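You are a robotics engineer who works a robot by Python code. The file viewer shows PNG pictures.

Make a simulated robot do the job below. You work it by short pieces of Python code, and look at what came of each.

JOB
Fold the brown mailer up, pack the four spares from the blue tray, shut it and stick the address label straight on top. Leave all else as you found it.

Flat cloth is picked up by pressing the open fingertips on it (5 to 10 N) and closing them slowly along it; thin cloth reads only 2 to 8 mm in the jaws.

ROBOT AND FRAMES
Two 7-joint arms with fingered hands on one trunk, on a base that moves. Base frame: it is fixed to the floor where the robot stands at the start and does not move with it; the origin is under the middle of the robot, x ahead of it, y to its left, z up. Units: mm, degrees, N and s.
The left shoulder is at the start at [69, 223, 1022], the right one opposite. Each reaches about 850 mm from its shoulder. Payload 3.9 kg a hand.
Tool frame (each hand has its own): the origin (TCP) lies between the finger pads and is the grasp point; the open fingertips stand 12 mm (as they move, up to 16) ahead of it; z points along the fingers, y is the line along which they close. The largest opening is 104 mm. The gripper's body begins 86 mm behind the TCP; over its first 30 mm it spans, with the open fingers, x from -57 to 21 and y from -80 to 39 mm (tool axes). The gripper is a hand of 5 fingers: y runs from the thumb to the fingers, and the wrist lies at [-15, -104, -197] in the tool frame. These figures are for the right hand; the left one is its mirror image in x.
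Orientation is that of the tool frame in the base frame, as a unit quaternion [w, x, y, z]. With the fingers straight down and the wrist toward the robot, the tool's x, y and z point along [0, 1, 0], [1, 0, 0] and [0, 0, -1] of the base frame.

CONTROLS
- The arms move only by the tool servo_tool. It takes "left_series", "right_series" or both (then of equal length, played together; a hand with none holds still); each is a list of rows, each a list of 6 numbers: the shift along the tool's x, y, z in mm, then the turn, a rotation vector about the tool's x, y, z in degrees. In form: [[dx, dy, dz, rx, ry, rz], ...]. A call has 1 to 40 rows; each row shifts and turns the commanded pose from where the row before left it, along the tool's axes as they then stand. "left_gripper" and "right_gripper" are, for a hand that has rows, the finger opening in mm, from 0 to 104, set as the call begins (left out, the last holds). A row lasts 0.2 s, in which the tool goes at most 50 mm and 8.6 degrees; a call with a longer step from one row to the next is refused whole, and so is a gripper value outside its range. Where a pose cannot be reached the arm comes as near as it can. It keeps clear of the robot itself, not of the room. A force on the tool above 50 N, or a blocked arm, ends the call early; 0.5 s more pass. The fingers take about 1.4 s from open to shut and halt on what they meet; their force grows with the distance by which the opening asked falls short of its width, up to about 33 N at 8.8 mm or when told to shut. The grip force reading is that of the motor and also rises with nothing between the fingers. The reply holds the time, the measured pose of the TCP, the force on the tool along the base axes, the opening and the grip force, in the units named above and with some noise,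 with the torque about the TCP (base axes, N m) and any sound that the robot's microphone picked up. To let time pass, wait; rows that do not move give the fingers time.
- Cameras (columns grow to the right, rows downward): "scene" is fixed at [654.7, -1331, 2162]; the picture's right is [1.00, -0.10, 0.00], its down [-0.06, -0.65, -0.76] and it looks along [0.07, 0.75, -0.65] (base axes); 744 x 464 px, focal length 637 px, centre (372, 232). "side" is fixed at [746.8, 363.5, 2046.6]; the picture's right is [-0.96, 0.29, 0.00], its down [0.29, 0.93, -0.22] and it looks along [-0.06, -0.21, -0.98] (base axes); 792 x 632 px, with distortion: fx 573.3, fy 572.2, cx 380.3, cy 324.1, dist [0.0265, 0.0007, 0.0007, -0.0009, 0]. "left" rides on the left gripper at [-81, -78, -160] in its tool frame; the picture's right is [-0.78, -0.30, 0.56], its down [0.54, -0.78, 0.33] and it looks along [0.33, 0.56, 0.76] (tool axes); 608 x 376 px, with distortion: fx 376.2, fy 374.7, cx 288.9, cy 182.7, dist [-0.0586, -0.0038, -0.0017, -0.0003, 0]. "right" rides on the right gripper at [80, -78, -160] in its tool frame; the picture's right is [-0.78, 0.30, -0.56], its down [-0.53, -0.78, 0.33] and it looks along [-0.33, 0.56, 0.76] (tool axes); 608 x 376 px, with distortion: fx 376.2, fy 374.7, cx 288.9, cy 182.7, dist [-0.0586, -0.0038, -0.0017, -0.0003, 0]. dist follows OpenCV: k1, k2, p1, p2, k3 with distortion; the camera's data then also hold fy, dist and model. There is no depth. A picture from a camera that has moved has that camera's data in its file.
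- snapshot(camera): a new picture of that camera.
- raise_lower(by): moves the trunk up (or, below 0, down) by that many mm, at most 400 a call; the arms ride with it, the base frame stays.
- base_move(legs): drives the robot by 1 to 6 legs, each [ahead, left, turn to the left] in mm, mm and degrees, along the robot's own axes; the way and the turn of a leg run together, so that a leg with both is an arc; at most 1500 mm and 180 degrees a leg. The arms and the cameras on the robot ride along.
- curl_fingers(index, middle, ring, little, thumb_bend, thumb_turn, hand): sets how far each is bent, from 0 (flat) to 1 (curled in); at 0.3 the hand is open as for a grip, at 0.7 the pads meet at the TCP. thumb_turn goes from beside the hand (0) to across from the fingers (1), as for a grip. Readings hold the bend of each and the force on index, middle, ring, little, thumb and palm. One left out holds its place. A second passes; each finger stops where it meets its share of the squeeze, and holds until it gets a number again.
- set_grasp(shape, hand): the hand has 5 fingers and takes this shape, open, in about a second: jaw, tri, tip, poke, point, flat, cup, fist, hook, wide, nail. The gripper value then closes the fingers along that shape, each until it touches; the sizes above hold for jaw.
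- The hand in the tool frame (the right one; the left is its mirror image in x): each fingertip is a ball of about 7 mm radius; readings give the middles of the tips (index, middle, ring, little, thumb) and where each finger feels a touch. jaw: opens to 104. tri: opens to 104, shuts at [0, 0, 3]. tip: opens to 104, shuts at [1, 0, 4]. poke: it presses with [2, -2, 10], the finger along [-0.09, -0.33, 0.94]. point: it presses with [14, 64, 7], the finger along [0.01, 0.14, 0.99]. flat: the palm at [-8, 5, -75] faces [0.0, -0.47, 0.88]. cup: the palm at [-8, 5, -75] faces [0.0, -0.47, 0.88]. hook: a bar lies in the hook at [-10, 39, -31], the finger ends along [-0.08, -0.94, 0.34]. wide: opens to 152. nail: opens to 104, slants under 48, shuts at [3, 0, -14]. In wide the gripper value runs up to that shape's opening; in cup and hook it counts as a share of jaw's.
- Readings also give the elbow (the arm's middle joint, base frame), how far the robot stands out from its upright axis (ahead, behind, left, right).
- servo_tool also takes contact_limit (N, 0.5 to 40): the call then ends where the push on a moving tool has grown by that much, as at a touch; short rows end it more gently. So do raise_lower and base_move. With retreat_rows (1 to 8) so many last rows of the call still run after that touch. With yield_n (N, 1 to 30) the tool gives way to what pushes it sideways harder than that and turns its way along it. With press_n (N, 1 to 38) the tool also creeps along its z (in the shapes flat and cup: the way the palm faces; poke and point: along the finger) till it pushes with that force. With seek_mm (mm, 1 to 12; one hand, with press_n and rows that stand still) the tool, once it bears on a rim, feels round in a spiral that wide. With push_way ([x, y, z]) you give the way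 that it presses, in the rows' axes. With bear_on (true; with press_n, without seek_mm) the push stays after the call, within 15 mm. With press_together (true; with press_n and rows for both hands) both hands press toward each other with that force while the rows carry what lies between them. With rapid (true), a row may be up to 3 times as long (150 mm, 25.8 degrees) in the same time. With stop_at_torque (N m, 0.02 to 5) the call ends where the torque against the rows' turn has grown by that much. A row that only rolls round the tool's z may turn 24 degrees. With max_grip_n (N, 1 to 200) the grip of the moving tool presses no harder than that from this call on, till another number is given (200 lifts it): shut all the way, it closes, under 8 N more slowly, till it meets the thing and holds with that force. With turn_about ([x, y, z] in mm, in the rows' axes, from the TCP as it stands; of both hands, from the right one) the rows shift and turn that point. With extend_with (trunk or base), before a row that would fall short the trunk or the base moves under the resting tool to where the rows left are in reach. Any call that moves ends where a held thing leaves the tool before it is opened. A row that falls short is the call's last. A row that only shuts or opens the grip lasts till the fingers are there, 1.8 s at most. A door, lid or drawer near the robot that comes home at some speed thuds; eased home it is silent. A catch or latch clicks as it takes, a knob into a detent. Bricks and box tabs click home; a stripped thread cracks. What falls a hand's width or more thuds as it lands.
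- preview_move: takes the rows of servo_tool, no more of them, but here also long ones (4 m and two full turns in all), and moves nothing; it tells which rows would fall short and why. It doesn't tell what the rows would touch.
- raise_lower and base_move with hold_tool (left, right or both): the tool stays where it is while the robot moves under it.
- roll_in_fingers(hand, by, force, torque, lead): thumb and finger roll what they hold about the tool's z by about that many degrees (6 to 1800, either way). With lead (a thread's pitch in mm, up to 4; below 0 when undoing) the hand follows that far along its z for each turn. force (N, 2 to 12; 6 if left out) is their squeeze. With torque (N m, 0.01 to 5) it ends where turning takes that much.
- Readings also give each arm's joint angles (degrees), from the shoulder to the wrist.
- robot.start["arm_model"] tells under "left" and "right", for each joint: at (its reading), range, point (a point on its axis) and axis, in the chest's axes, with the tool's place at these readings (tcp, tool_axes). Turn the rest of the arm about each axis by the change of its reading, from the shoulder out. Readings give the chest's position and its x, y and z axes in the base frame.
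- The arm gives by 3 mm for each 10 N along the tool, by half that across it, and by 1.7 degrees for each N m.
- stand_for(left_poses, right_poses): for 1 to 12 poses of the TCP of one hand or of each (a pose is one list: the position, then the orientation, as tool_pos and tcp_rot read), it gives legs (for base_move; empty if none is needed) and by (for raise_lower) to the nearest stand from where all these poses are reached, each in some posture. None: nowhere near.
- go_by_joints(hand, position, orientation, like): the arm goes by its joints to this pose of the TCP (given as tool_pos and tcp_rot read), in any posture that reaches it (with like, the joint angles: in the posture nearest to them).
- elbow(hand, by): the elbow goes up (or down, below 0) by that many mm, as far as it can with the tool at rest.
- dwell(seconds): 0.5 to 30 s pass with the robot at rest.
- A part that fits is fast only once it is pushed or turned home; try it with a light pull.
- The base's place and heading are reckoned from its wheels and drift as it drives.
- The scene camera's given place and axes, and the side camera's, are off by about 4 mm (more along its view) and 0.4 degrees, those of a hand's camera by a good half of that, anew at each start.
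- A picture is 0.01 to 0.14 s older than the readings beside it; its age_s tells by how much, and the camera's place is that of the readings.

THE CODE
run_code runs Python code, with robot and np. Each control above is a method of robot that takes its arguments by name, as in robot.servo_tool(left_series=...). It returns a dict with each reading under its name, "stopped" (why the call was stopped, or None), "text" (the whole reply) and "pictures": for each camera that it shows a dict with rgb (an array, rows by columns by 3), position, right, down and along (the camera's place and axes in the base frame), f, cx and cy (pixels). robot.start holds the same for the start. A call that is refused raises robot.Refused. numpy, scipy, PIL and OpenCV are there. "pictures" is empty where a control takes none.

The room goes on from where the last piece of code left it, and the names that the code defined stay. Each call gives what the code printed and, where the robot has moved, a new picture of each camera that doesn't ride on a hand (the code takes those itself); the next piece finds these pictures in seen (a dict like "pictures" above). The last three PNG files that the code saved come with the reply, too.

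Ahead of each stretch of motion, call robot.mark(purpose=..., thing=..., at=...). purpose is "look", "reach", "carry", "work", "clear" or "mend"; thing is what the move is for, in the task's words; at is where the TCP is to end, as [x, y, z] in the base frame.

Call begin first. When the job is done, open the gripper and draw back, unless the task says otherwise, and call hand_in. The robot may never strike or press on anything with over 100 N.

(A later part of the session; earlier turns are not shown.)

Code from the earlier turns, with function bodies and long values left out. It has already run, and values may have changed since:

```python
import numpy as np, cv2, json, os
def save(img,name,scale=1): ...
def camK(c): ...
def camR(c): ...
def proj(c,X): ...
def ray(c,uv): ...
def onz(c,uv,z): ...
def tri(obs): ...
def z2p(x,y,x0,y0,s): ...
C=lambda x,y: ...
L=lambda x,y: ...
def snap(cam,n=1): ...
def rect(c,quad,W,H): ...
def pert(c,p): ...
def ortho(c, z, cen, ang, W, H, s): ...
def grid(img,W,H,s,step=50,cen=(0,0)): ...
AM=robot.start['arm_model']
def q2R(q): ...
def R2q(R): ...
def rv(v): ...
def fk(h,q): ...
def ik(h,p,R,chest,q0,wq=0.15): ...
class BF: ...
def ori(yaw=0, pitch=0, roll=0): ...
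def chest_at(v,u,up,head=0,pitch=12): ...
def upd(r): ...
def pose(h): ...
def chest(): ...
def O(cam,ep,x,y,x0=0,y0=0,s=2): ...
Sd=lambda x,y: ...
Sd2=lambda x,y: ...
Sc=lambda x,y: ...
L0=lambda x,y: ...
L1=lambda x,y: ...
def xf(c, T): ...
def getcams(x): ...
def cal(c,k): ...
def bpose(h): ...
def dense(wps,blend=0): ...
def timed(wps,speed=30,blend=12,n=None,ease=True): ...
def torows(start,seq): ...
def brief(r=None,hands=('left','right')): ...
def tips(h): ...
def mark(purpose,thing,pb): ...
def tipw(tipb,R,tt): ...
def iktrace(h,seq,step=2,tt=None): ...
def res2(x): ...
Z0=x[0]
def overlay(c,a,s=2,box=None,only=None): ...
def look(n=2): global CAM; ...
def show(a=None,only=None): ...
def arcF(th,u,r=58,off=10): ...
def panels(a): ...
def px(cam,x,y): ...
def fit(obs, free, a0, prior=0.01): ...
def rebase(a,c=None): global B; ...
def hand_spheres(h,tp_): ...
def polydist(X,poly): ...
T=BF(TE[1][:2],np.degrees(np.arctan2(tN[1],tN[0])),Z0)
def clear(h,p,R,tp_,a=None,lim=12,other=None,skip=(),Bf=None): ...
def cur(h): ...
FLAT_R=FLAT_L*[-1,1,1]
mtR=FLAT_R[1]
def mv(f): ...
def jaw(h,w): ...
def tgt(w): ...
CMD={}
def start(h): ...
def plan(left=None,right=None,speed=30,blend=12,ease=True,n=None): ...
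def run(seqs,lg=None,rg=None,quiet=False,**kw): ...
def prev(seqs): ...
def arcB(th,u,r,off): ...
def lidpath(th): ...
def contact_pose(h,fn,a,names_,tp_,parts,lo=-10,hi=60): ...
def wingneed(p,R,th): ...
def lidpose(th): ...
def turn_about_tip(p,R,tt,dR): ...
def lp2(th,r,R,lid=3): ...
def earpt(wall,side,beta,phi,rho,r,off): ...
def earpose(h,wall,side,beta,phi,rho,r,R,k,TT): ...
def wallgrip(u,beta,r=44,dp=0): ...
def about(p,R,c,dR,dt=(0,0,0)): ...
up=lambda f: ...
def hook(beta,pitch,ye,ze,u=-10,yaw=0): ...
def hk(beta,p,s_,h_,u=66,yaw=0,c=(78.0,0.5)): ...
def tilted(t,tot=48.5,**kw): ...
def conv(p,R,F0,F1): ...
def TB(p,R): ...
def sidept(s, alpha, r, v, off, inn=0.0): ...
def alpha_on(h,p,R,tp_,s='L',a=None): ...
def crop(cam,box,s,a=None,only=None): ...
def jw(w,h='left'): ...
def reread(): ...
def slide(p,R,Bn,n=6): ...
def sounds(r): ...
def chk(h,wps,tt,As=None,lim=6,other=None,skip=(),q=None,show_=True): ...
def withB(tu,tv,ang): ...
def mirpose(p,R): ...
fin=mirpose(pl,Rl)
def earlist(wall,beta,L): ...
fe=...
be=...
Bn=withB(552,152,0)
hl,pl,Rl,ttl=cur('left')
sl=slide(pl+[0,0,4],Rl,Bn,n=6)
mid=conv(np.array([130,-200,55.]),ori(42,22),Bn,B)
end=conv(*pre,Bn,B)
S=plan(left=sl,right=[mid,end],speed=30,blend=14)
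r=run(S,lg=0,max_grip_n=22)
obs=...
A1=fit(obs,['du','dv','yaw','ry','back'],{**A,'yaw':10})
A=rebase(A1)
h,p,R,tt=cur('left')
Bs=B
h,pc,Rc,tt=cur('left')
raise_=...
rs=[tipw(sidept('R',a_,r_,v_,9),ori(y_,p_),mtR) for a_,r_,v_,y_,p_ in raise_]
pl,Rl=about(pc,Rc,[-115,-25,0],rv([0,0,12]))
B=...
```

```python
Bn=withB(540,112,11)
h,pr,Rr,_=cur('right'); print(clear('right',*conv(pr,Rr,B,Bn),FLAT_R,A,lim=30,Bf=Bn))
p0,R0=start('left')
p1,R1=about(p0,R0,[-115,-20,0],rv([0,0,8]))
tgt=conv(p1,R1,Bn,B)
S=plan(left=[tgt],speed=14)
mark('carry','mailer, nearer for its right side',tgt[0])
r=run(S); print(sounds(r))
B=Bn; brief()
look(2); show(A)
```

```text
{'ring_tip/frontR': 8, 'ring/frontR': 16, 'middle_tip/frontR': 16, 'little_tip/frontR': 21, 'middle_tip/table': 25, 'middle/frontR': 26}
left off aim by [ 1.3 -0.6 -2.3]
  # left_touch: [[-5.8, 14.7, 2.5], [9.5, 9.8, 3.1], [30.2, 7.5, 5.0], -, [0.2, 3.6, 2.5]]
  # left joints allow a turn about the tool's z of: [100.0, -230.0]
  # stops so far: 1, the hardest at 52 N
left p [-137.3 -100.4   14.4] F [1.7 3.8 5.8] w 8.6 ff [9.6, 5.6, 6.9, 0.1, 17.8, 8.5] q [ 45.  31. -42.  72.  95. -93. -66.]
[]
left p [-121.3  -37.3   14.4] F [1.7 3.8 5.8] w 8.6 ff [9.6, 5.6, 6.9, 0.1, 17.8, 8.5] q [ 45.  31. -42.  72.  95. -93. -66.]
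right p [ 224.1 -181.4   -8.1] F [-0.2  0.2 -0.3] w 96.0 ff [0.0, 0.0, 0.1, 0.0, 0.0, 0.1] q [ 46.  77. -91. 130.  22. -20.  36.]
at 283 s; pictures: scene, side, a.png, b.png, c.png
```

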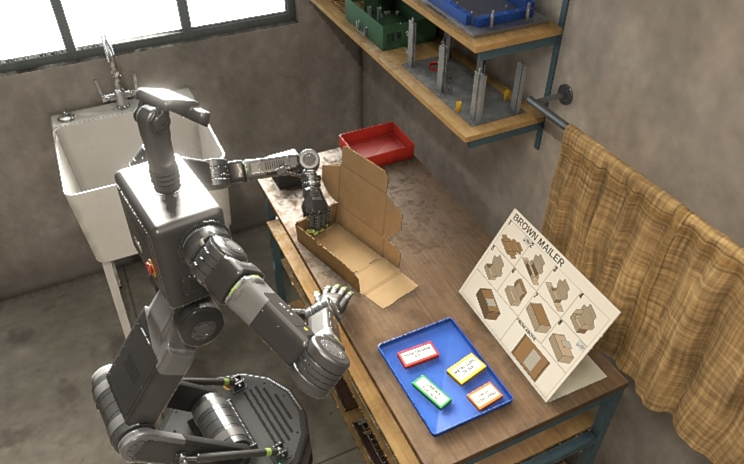

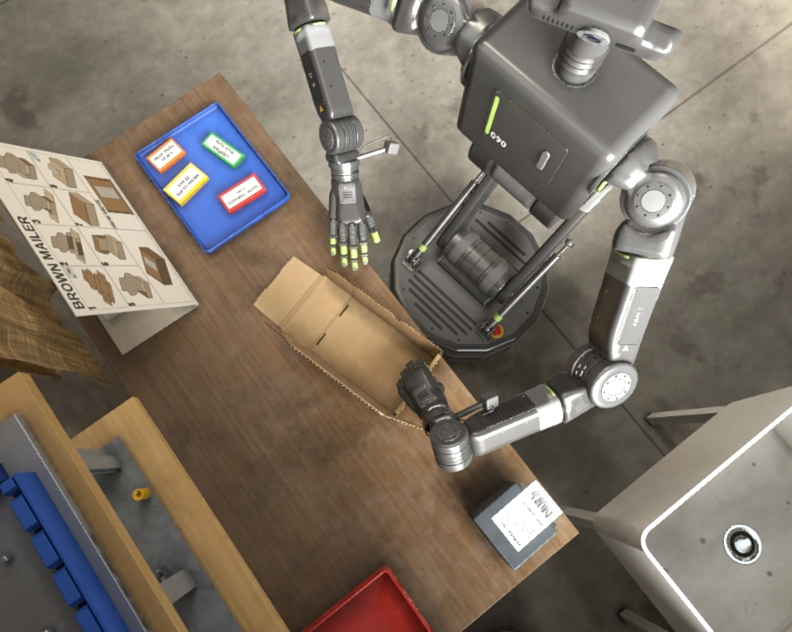

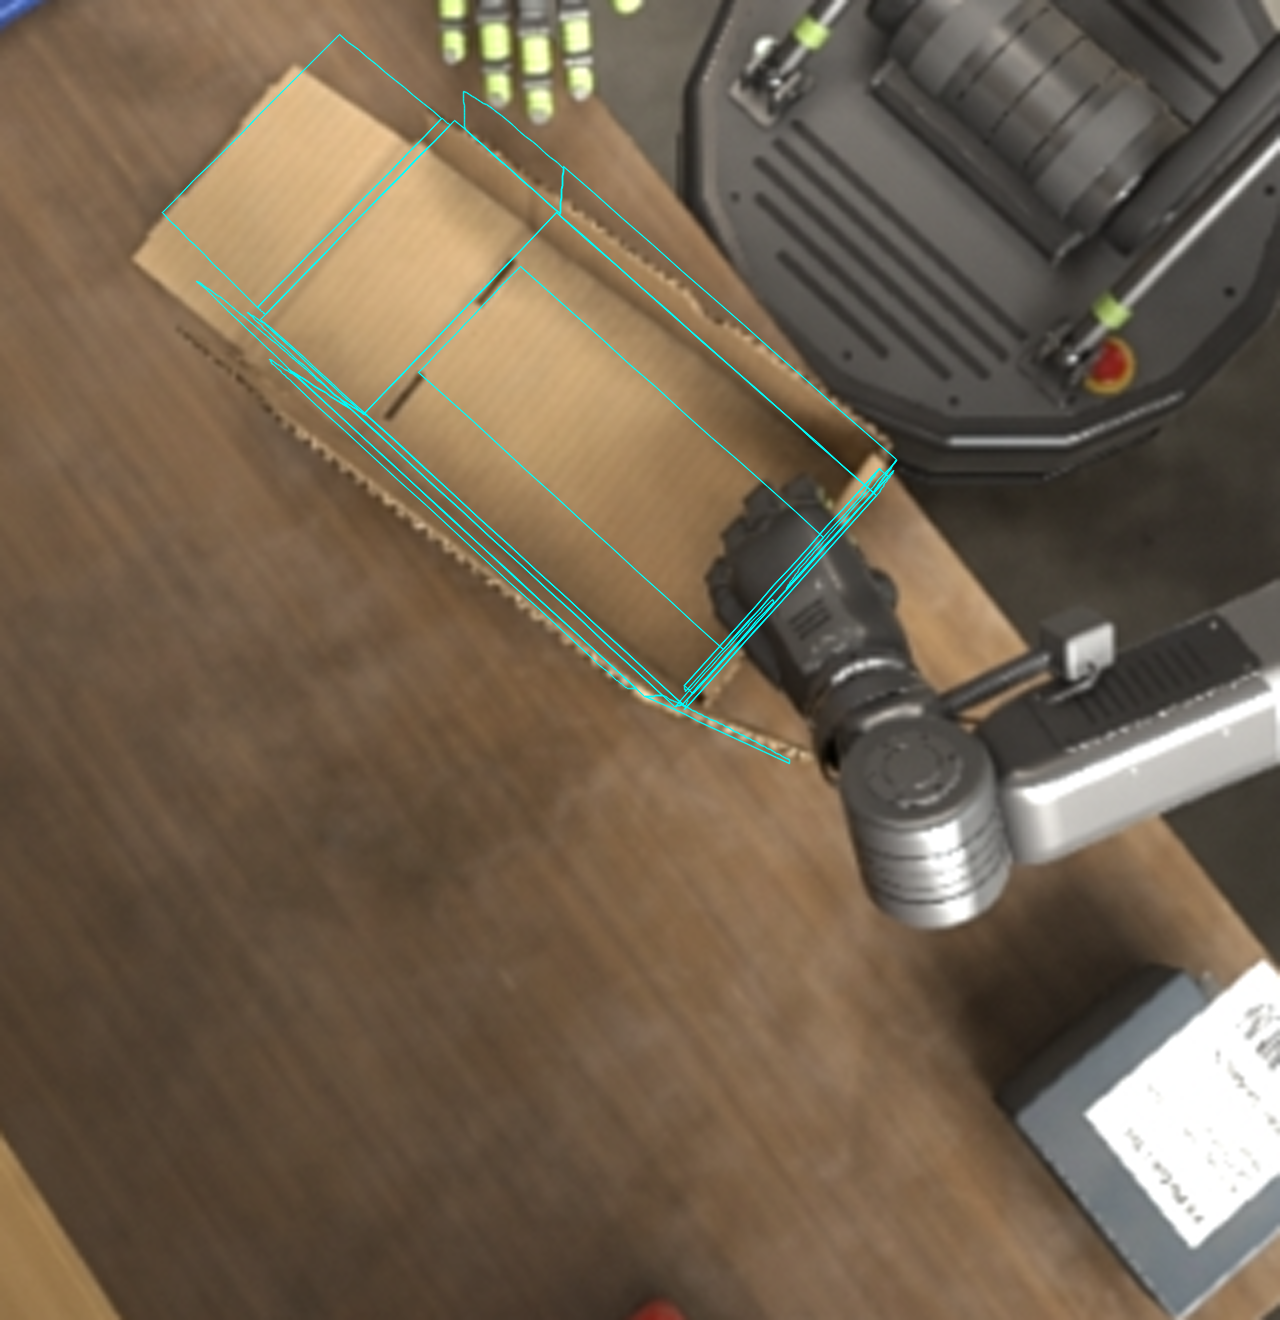

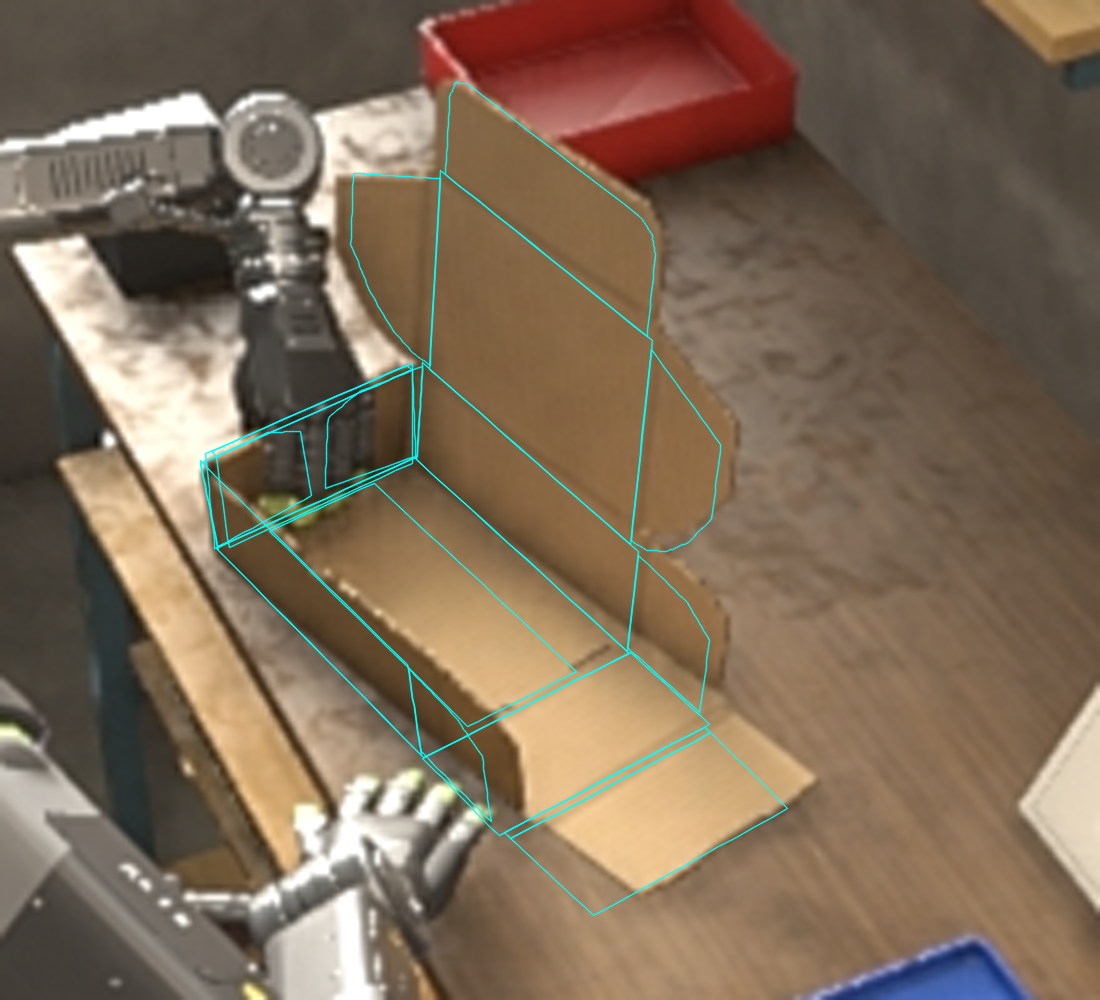

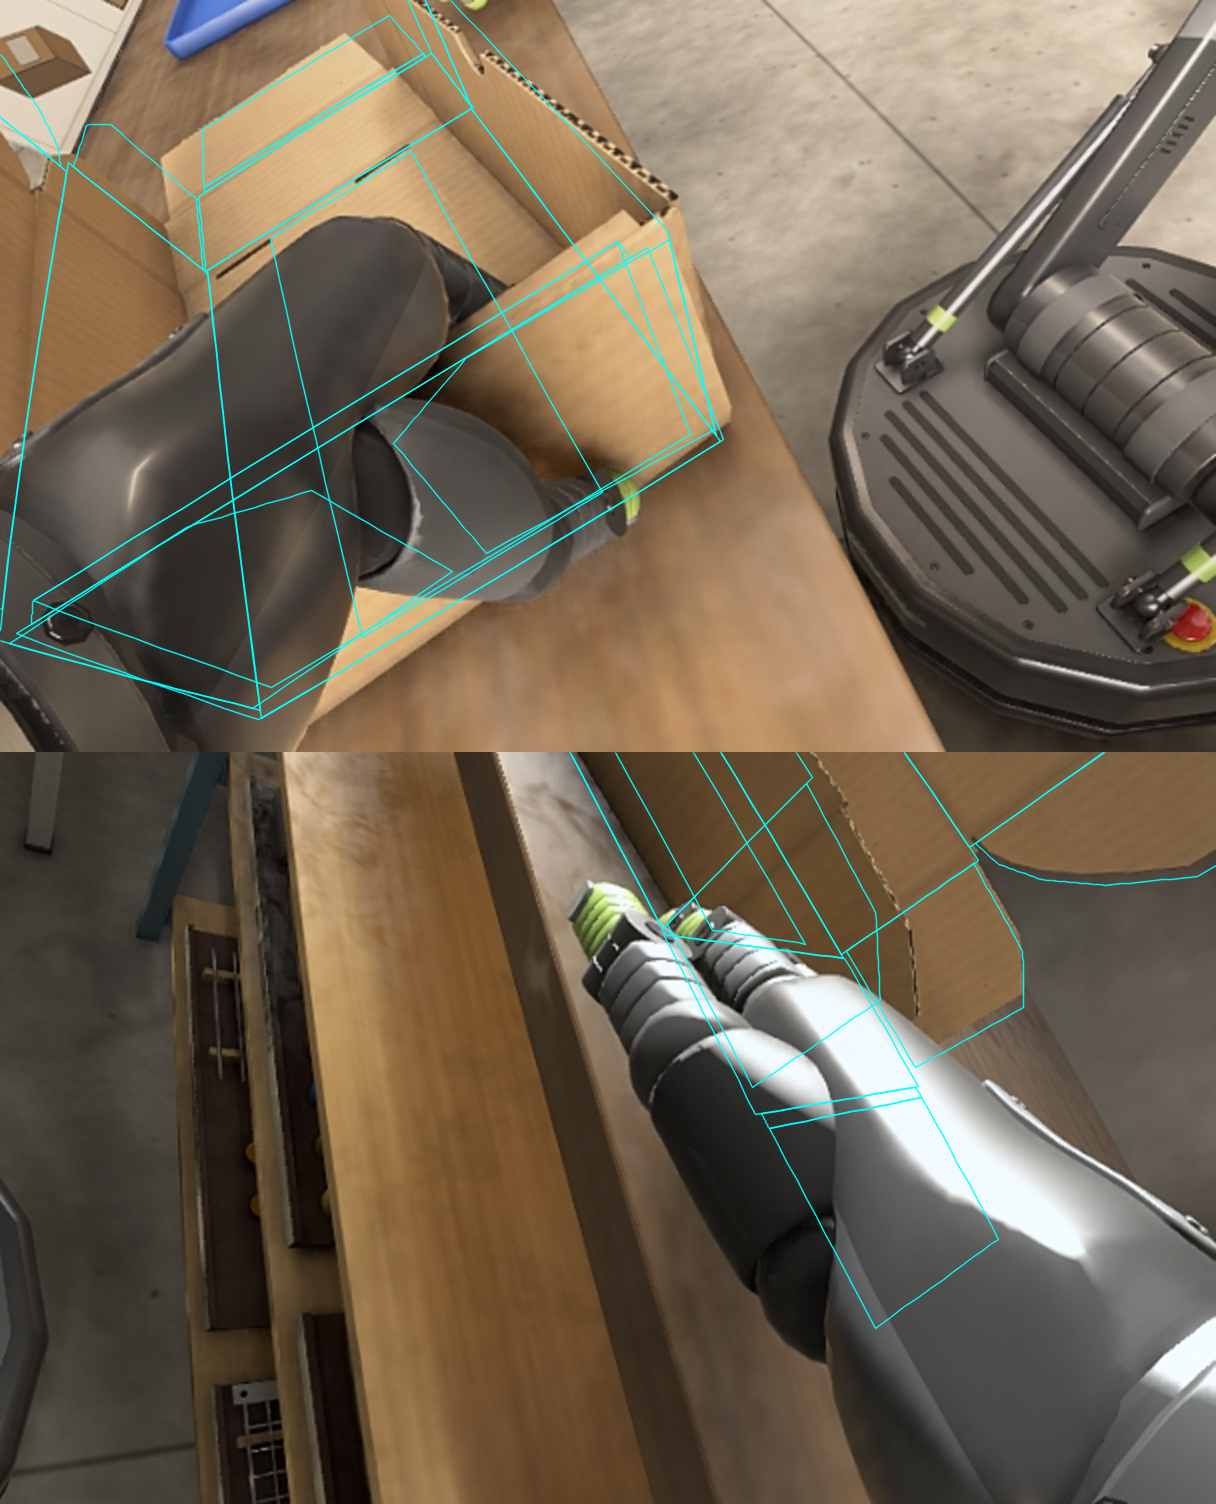

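```python
obs=[('side','inR',1,296,66),('side','inR',2,134,260),('scene','inR',1,641,891),('scene','inR',2,818,777),('side','sideL',1,888,463),('side','sideL',2,703,702),
     ('side','wingL',5,806,760),('side','wingR',5,177,328),('scene','wingL',5,337,177)]
A1=fit(obs,['du','dv','yaw','ry','back','dz'],{**A,'yaw':6})
A=rebase(A1); 
print('box in T',T.l(B.w([0,0,0])).round(), B.ang-T.ang)
brief(); h,pc,Rc,tt=cur('left'); print(Rc.round(2).tolist(), tips('left').round(1))
Bs=B; Af={**A,'ry':0,'dz':0}
piv=T.l(B.w([-115,-25,0]))
try:
  for ang,dv in [(6,6),(3,10)]:
    a=np.radians(ang); c=piv[:2]+np.array([[np.cos(a),-np.sin(a)],[np.sin(a),np.cos(a)]])@[115,25]+[0,dv]
    B=withB(*c,ang); print('=====',c.round(),ang)
    chk('left',[(pc,Rc),about(pc,Rc,[-119,0,-3],rv([0,-7,0]))],ttl,None,lim=40,skip=('table',))
    q=chk('right',[fe[0],fe[3],fe[-1],be[0],be[-1],rs[0],rs[1],rs[3],rs[6],fin],FLAT_R,None,lim=15)
finally: B=Bs
```

```text
{'front': 85, 'du': -0.6, 'dv': 7.0, 'yaw': 4.7, 'back': 84.1, 'lid': 0.5, 'frontL': 90, 'frontR': 0, 'rx': 0, 'dz': -0.1, 'wingL': 17, 'backL': 90, 'ry': -0.1, 'sideL': 90, 'sideR': 0, 'inL': 180, 'spL': 0, 'wingR': 0}
res [0.2 0.4 0.9 0.4 1.  0.7 1.3 0.2 0.9]
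frame [699.1 169.7 823.7] 35.8
box in T [538. 119.   0.] 15.700000000000003
left p [-123.9  -34.3   14.4] F [2.  3.6 5.8] w 8.6 ff [9.6, 5.6, 6.9, 0.1, 17.8, 8.5] q [ 45.  31. -42.  72.  95. -93. -66.]
right p [ 208.5 -206.2   -8.1] F [-0.2  0.3 -0.3] w 96.0 ff [0.0, 0.0, 0.1, 0.0, 0.0, 0.1] q [ 46.  77. -91. 130.  22. -20.  36.]
[[0.27, 0.96, 0.05], [0.92, -0.24, -0.31], [-0.29, 0.13, -0.95]] [[-107.5  -44.4   14.9]
 [-107.   -28.8    9.1]
 [-106.   -10.3    8.9]
 [ -98.4    5.4   15.4]
 [-126.2  -35.4   12.3]]
===== [546. 106.] 6
0 [-124  -34   14] q [ 57  31 -63  63 108 -92 -78] err 0 0 elb [-335 -215  229] {}
1 [-126  -34   14] q [ 57  32 -65  59 116 -91 -85] err 0 0 elb [-340 -218  230] {}
0 [ 241 -163   -6] q [ 41  79 -85 129  42 -17  11] err 0 0 elb [ 591 -363  316] {}
1 [221 -39  -4] q [ 38  55 -57  98 100 -50 -59] err 0 0 elb [ 531 -291  228] {}
2 [152 -12  -5] q [ 50  36 -60  77 104 -72 -79] err 0 0 elb [ 445 -212  205] {}
3 [262  97 -15] q [ 53  33 -49  48 103 -75 -87] err 0 0 elb [ 431 -194  216] {}
4 [164  -3  -6] q [ 33  43 -47  96  79 -52 -39] err 0 0 elb [ 481 -278  175] {}
5 [380 -77 -28] q [  1  64 -18  97 101 -54 -66] err 0 0 elb [ 568 -400  232] {'middle_tip/table': -1, 'ring_tip/table': 2, 'index_tip/table': 3, 'middle/table': 11, 'little_tip/table': 12, 'index/table': 14}
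6 [340 -74 -25] q [  4  60 -19 100  97 -55 -63] err 0 0 elb [ 555 -394  210] {'middle_tip/table': 5, 'ring_tip/table': 8, 'index_tip/table': 9}
7 [324 -62   6] q [  4  53 -10  95 106 -64 -74] err 0 0 elb [ 535 -393  182] {}
8 [257 -38  69] q [ 20  49 -19  95 108 -73 -70] err 0 0 elb [ 515 -332  178] {}
9 [124 -34  13] q [ 48  30 -54  78  98 -79 -59] err 0 0 elb [ 419 -208  188] {}
===== [548. 105.] 3
0 [-124  -34   14] q [ 59  30 -65  59 109 -93 -81] err 0 0 elb [-316 -220  234] {}
1 [-126  -34   14] q [ 59  30 -68  55 117 -93 -88] err 0 0 elb [-320 -222  235] {}
0 [ 241 -163   -6] q [ 35  79 -82 132  25 -20  29] err 0 0 elb [ 609 -336  311] {}
1 [221 -39  -4] q [ 34  57 -54 102  96 -47 -53] err 0 0 elb [ 551 -276  226] {}
2 [152 -12  -5] q [ 47  38 -58  82 101 -70 -75] err 0 0 elb [ 464 -199  199] {}
3 [262  97 -15] q [ 49  37 -47  58 102 -71 -82] err 0 0 elb [ 463 -190  208] {}
4 [164  -3  -6] q [ 30  43 -44 100  74 -51 -34] err 0 0 elb [ 498 -264  169] {}
5 [380 -77 -28] q [ -9  64  -9 103  98 -51 -62] err 0 0 elb [ 589 -395  230] {'middle_tip/table': -1, 'ring_tip/table': 2, 'index_tip/table': 3, 'middle/table': 11, 'little_tip/table': 12, 'index/table': 14}
6 [340 -74 -25] q [ -5  60 -12 105  94 -52 -59] err 0 0 elb [ 577 -386  211] {'middle_tip/table': 5, 'ring_tip/table': 8, 'index_tip/table': 9}
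7 [324 -62   6] q [ -4  53  -4 101 103 -61 -71] err 0 0 elb [ 556 -389  180] {}
8 [257 -38  69] q [ 14  49 -14 101 106 -70 -67] err 0 0 elb [ 535 -325  173] {}
9 [124 -34  13] q [ 44  32 -51  82  95 -78 -55] err 0 0 elb [ 435 -196  180] {}
at 283 s; pictures: none, as the robot has not moved
```

```python
A.update(ry=0,dz=0)
Bn=withB(546,106,6)
p0,R0=start('left')
p1,R1=about(p0,R0,[-115,-25,0],rv([0,0,-2]))
tgt=conv(p1,R1,Bn,B)
pre=(fe[0][0]+[2,-20,0],fe[0][1])
S=plan(left=[tgt],right=[conv(*pre,Bn,B)],n=7)
mark('carry','mailer, squared for its right side',tgt[0])
r=run(S,quiet=True); print(r['stopped'],sounds(r))
B=Bn; brief()
def bear(h,n,rows=3,**kw):
    p,R=bpose(h)
    r=upd(robot.servo_tool(**{h+'_series':[[0]*6]*rows},press_n=n,push_way=list(R.T@np.array([0,0,-1.])),bear_on=True,**kw)); CMD.pop(h,None); return r
mark('work','hold the mailer down',bpose('left')[0])
r=bear('left',24,rows=4); brief(r,['left'])
look(2); show(A)
```

```text
None []
left p [-125.5  -35.2   14.1] F [-1.5  0.2  7.7] w 8.7 ff [12.1, 4.5, 6.5, 0.0, 17.4, 7.0] q [  50.   26.  -45.   61.   96. -101.  -78.]
right p [ 240.1 -184.2   -4.2] F [-0.  -0.5 -0.7] w 96.0 ff [0.1, 0.1, 0.1, 0.1, 0.0, 0.1] q [ 49.  81. -96. 132.  28. -15.  25.]
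  # left_mean force: [-2.22, 2.11, 18.29]
  # left_touch: [[-6.0, 14.5, 3.1], [9.7, 9.3, 4.4], [29.5, 6.0, 4.6], -, [-0.7, 3.7, 1.9]]
  # right_mean force: [-0.05, 0.06, -0.08]
  # left joints allow a turn about the tool's z of: [40.0, -250.0]
  # stops so far: 1, the hardest at 52 N
left p [-124.7  -34.2   12.6] F [-2.9 -1.8 25.4] w 8.6 ff [11.7, 5.1, 14.6, 0.0, 19.0, 9.7] q [  50.   26.  -45.   60.   96. -101.  -79.]
at 286 s; pictures: scene, side, a.png, b.png, c.png
```

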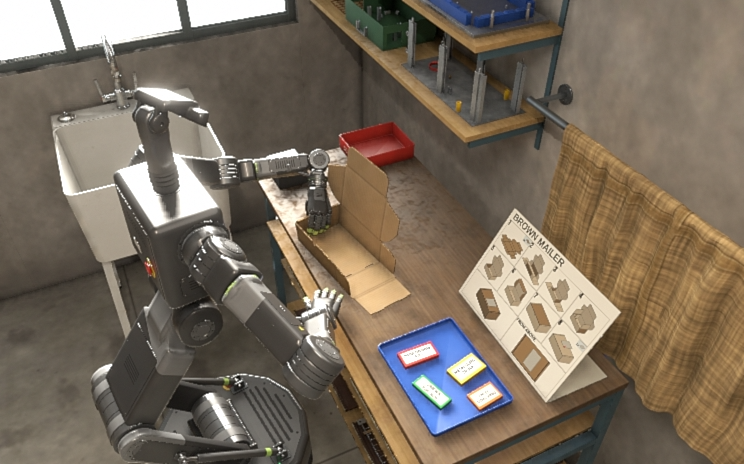

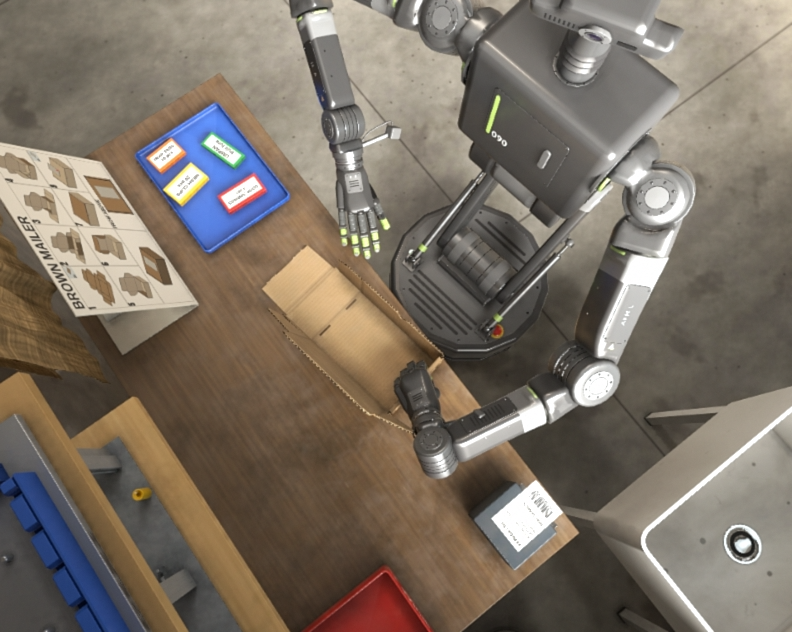

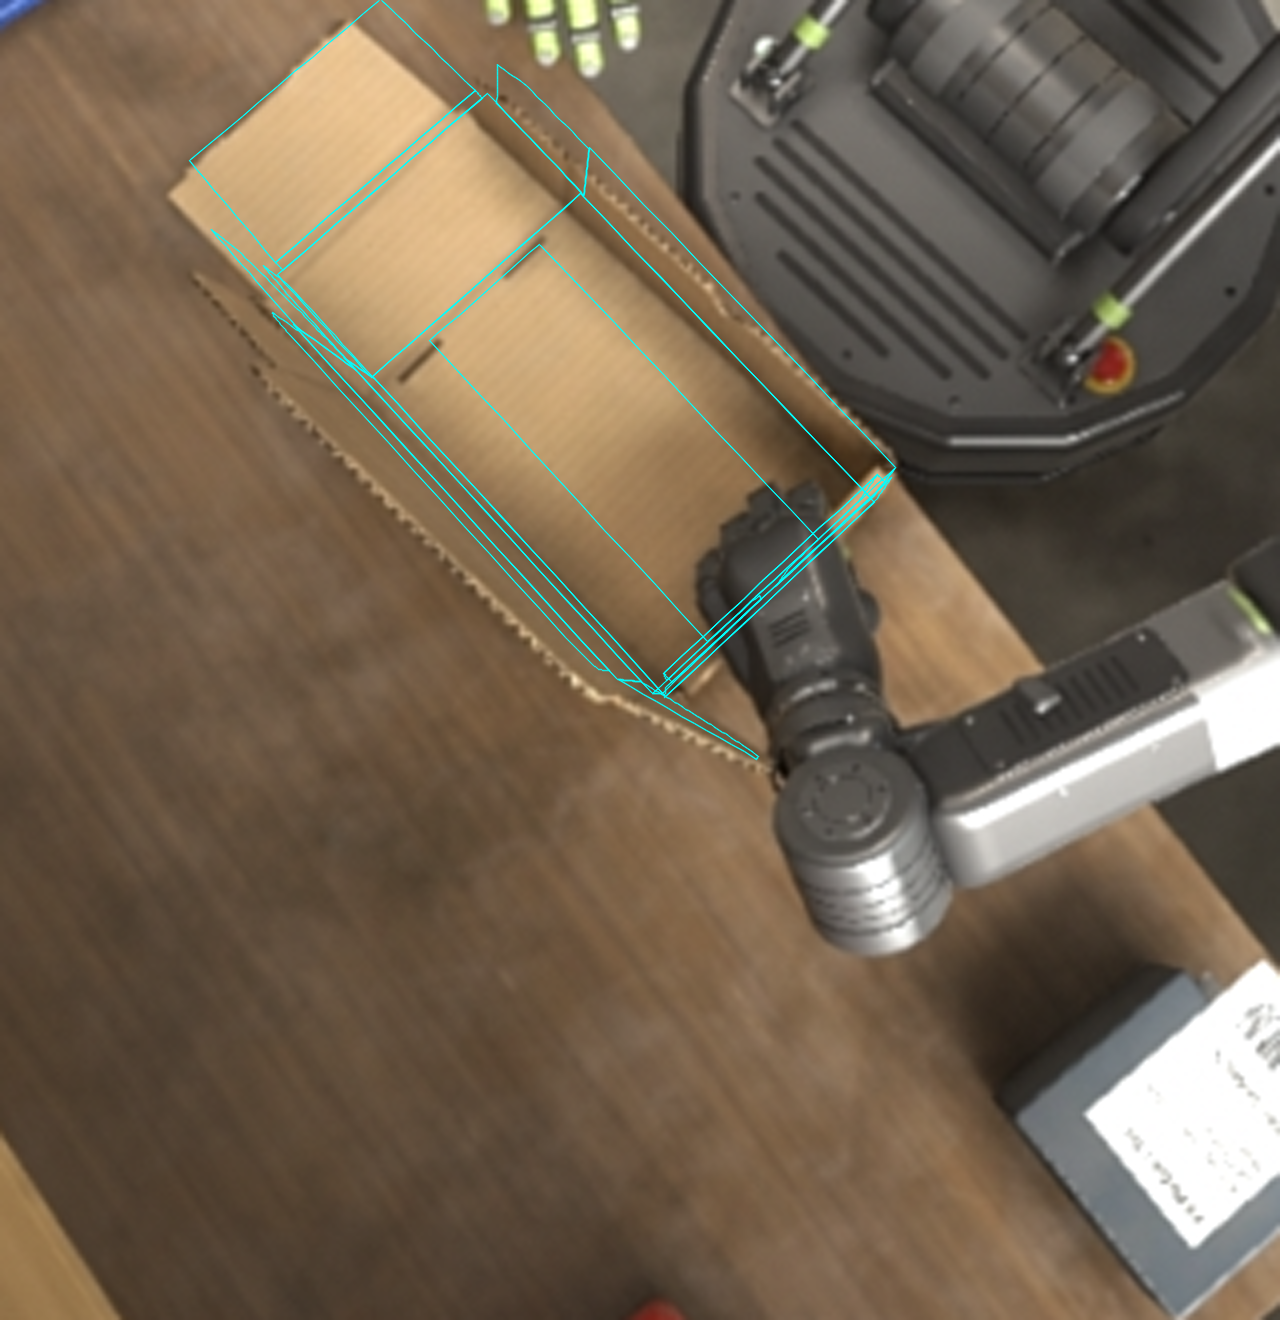

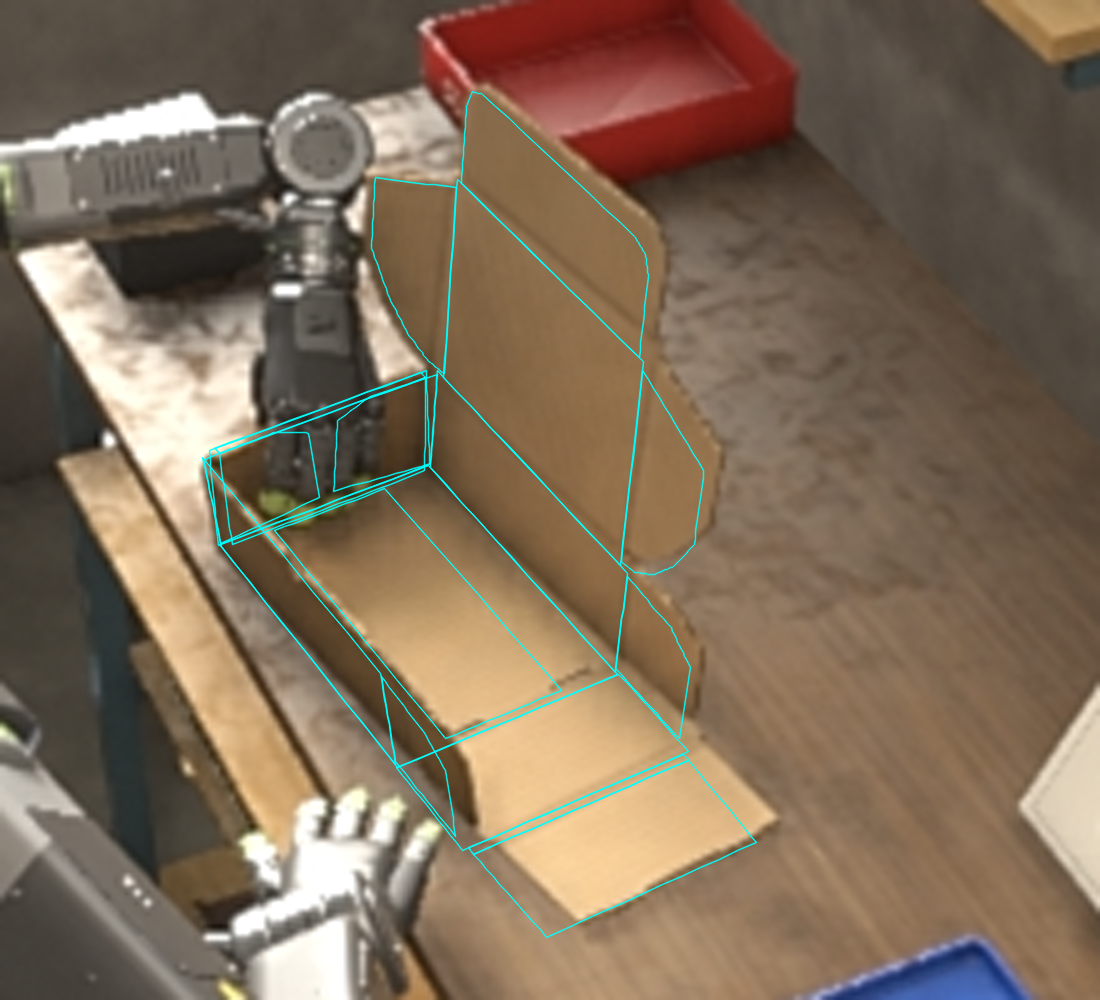

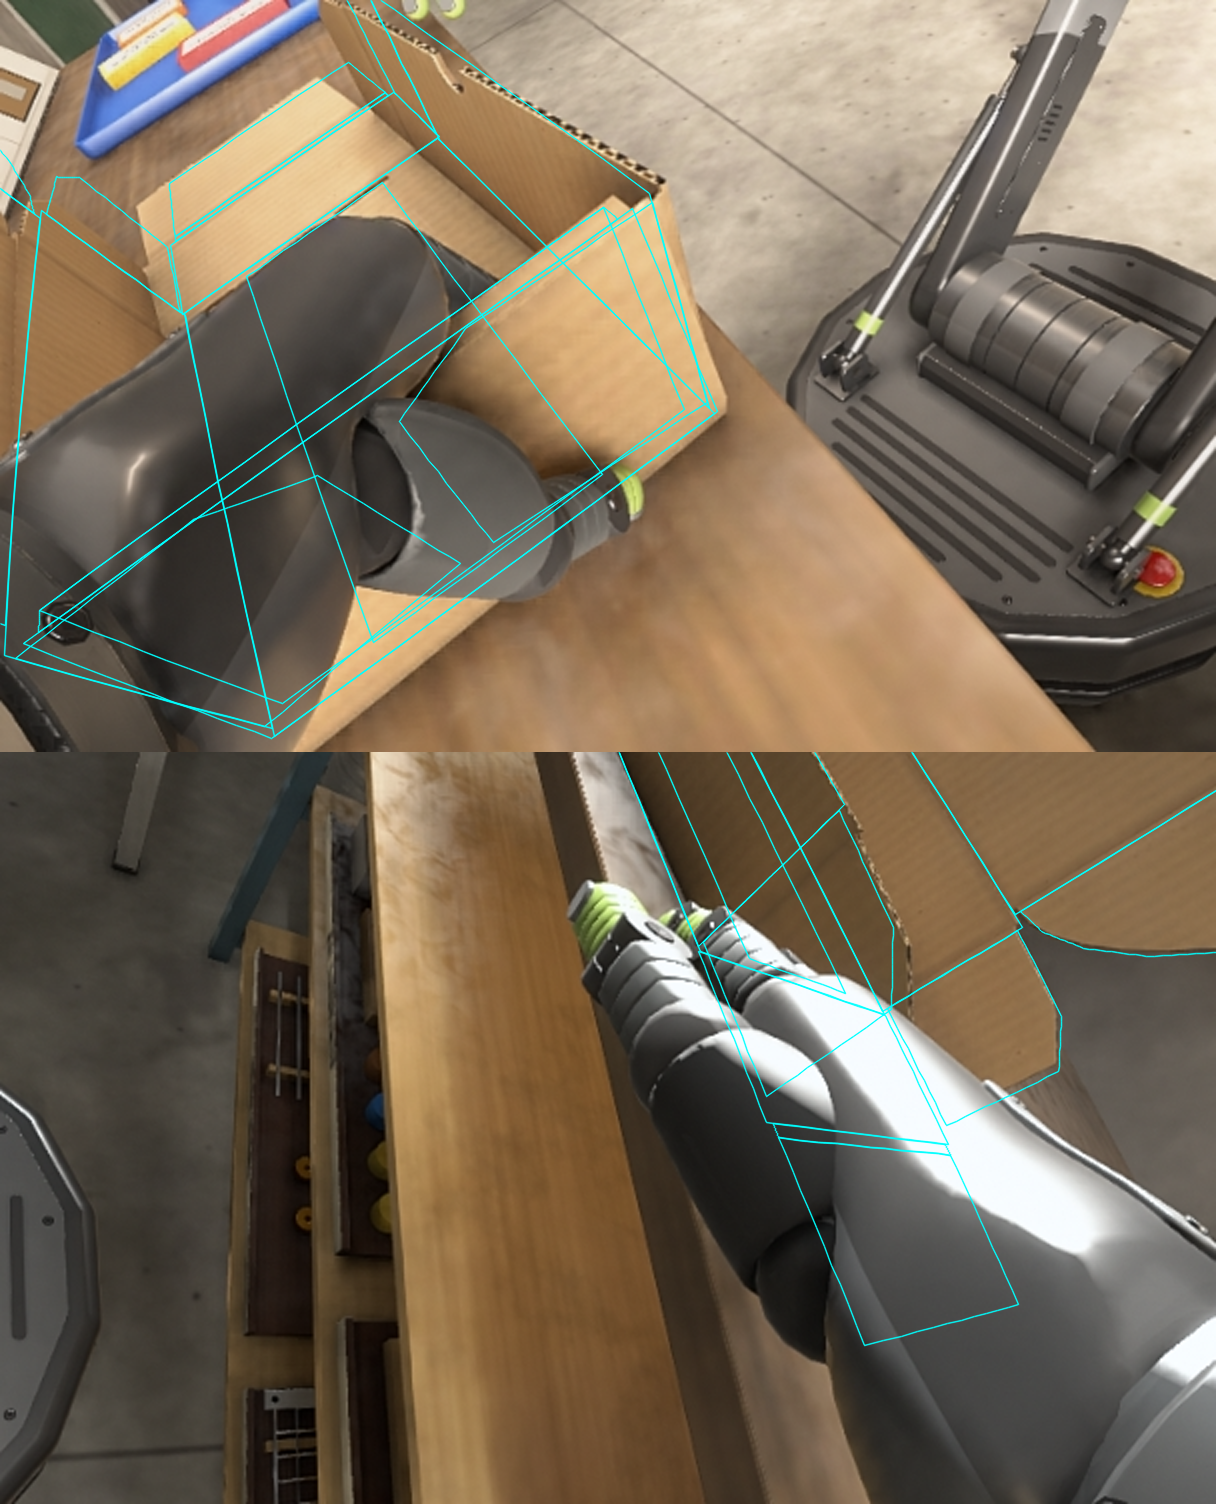

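```python
obs=[('side','inR',1,354,23),('side','inR',2,169,196),('scene','inR',1,581,919),('scene','inR',2,779,818),('side','sideL',1,892,478),('side','sideL',2,691,693),
     ('side','wingL',5,772,772),('side','wingR',5,192,274),('scene','wingL',5,370,178),('scene','backR',2,706,648)]
A1=fit(obs,['du','dv','yaw','ry','back','lid','wingL'],{**A,'yaw':3})
A=rebase(A1); 
print('box in T',T.l(B.w([0,0,0])).round(), B.ang-T.ang)
brief(); h,pc,Rc,tt=cur('left'); print(clear('left',pc,Rc,tt,A,lim=25,skip=('inL','sideL','frontL','backL','spineL','base','table')))
def tp(u,v,z,yaw,pitch=10): return tipw([u,v,z],ori(yaw,pitch),mtR)
trans=[tp(110,-8,34,98),tp(185,5,33,90),tp(206,45,30,86),tp(206,105,26,86),tp(178,120,25,86)]
back_out=[tp(120,25,33,74),tp(200,0,34,70),tp(280,-20,28,66,6),tp(296,-25,16,66,6)]
chk('right',trans+be[:1],FLAT_R,{**A,'frontR':84},lim=10)
chk('right',back_out,FLAT_R,{**A,'frontR':84,'backR':84},lim=10)
for w in be[:1]: print((FLAT_R@w[1].T+w[0]).round())
S=plan(right=fe+trans+be+back_out,speed=22,blend=5); print(len(S['right'])); prev(S)
show(A)
```

```text
{'front': 85, 'du': -3.9, 'dv': 4.3, 'yaw': 3.5, 'back': 81.8, 'lid': 1.7, 'frontL': 90, 'frontR': 0, 'rx': 0, 'dz': 0, 'wingL': 17.4, 'backL': 90, 'ry': -0.2, 'sideL': 90, 'sideR': 0, 'inL': 180, 'spL': 0, 'wingR': 0}
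res [0.6 0.2 0.6 0.3 1.3 2.5 0.1 0.2 1.4 0.4]
frame [692.  163.3 823.7] 29.6
box in T [542. 110.   0.] 9.5
left p [-123.   -31.1   12.6] F [-3.  -1.6 25.4] w 8.6 ff [11.7, 5.1, 14.6, 0.0, 19.0, 9.7] q [  50.   26.  -45.   60.   96. -101.  -79.]
right p [ 232.3 -203.6   -4.8] F [0.8 0.6 0.3] w 96.0 ff [0.0, 0.1, 0.1, 0.0, 0.0, 0.0] q [ 48.  81. -96. 132.  28. -15.  25.]
{'flange/wingL': -12, 'wrist/wingL': -2, 'palm/wingL': 9}
0 [212  -5  -4] q [ 50  39 -57  71 107 -74 -84] err 0 0 elb [ 450 -253  214] {'middle_tip/frontR': -6, 'index_tip/frontR': -5, 'middle/frontR': -4}
1 [286  -6  -5] q [ 45  46 -50  71 108 -75 -85] err 0 0 elb [ 481 -285  217] {}
2 [306  27  -8] q [ 48  42 -48  60 106 -77 -88] err 0 0 elb [ 465 -267  216] {}
3 [306  87 -12] q [  60   28  -47   30  101  -84 -100] err 0 0 elb [ 397 -198  237] {}
4 [278 102 -13] q [  62   22  -45   23   97  -83 -101] err 0 0 elb [ 369 -182  243] {'index_tip/backR': 6}
5 [262  97 -15] q [ 59  24 -45  31  97 -81 -96] err 0 0 elb [ 376 -192  230] {'index/backR': -2, 'index_tip/backR': -2}
0 [214 -14  -5] q [ 43  49 -58  89 100 -51 -58] err 0 0 elb [ 493 -300  219] {'middle_tip/backR': -8, 'index_tip/frontR': -2, 'index_tip/backR': 1, 'middle/backR': 5, 'ring_tip/backR': 8, 'index/frontR': 9}
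1 [291 -45  -4] q [ 30  58 -44  93 103 -53 -64] err 0 0 elb [ 526 -359  226] {}
2 [370 -72  -3] q [ 19  65 -33  93 105 -56 -67] err 0 0 elb [ 547 -400  246] {}
3 [386 -77 -15] q [ 14  63 -25  90 104 -60 -70] err 0 0 elb [ 542 -409  232] {}
[[171.  91.  27.]
 [162. 115.  23.]
 [173. 135.  26.]
 [199. 157.  34.]
 [212.  59.  41.]]
48
every row is in reach
at 286 s; pictures: scene, side, a.png, b.png, c.png
```

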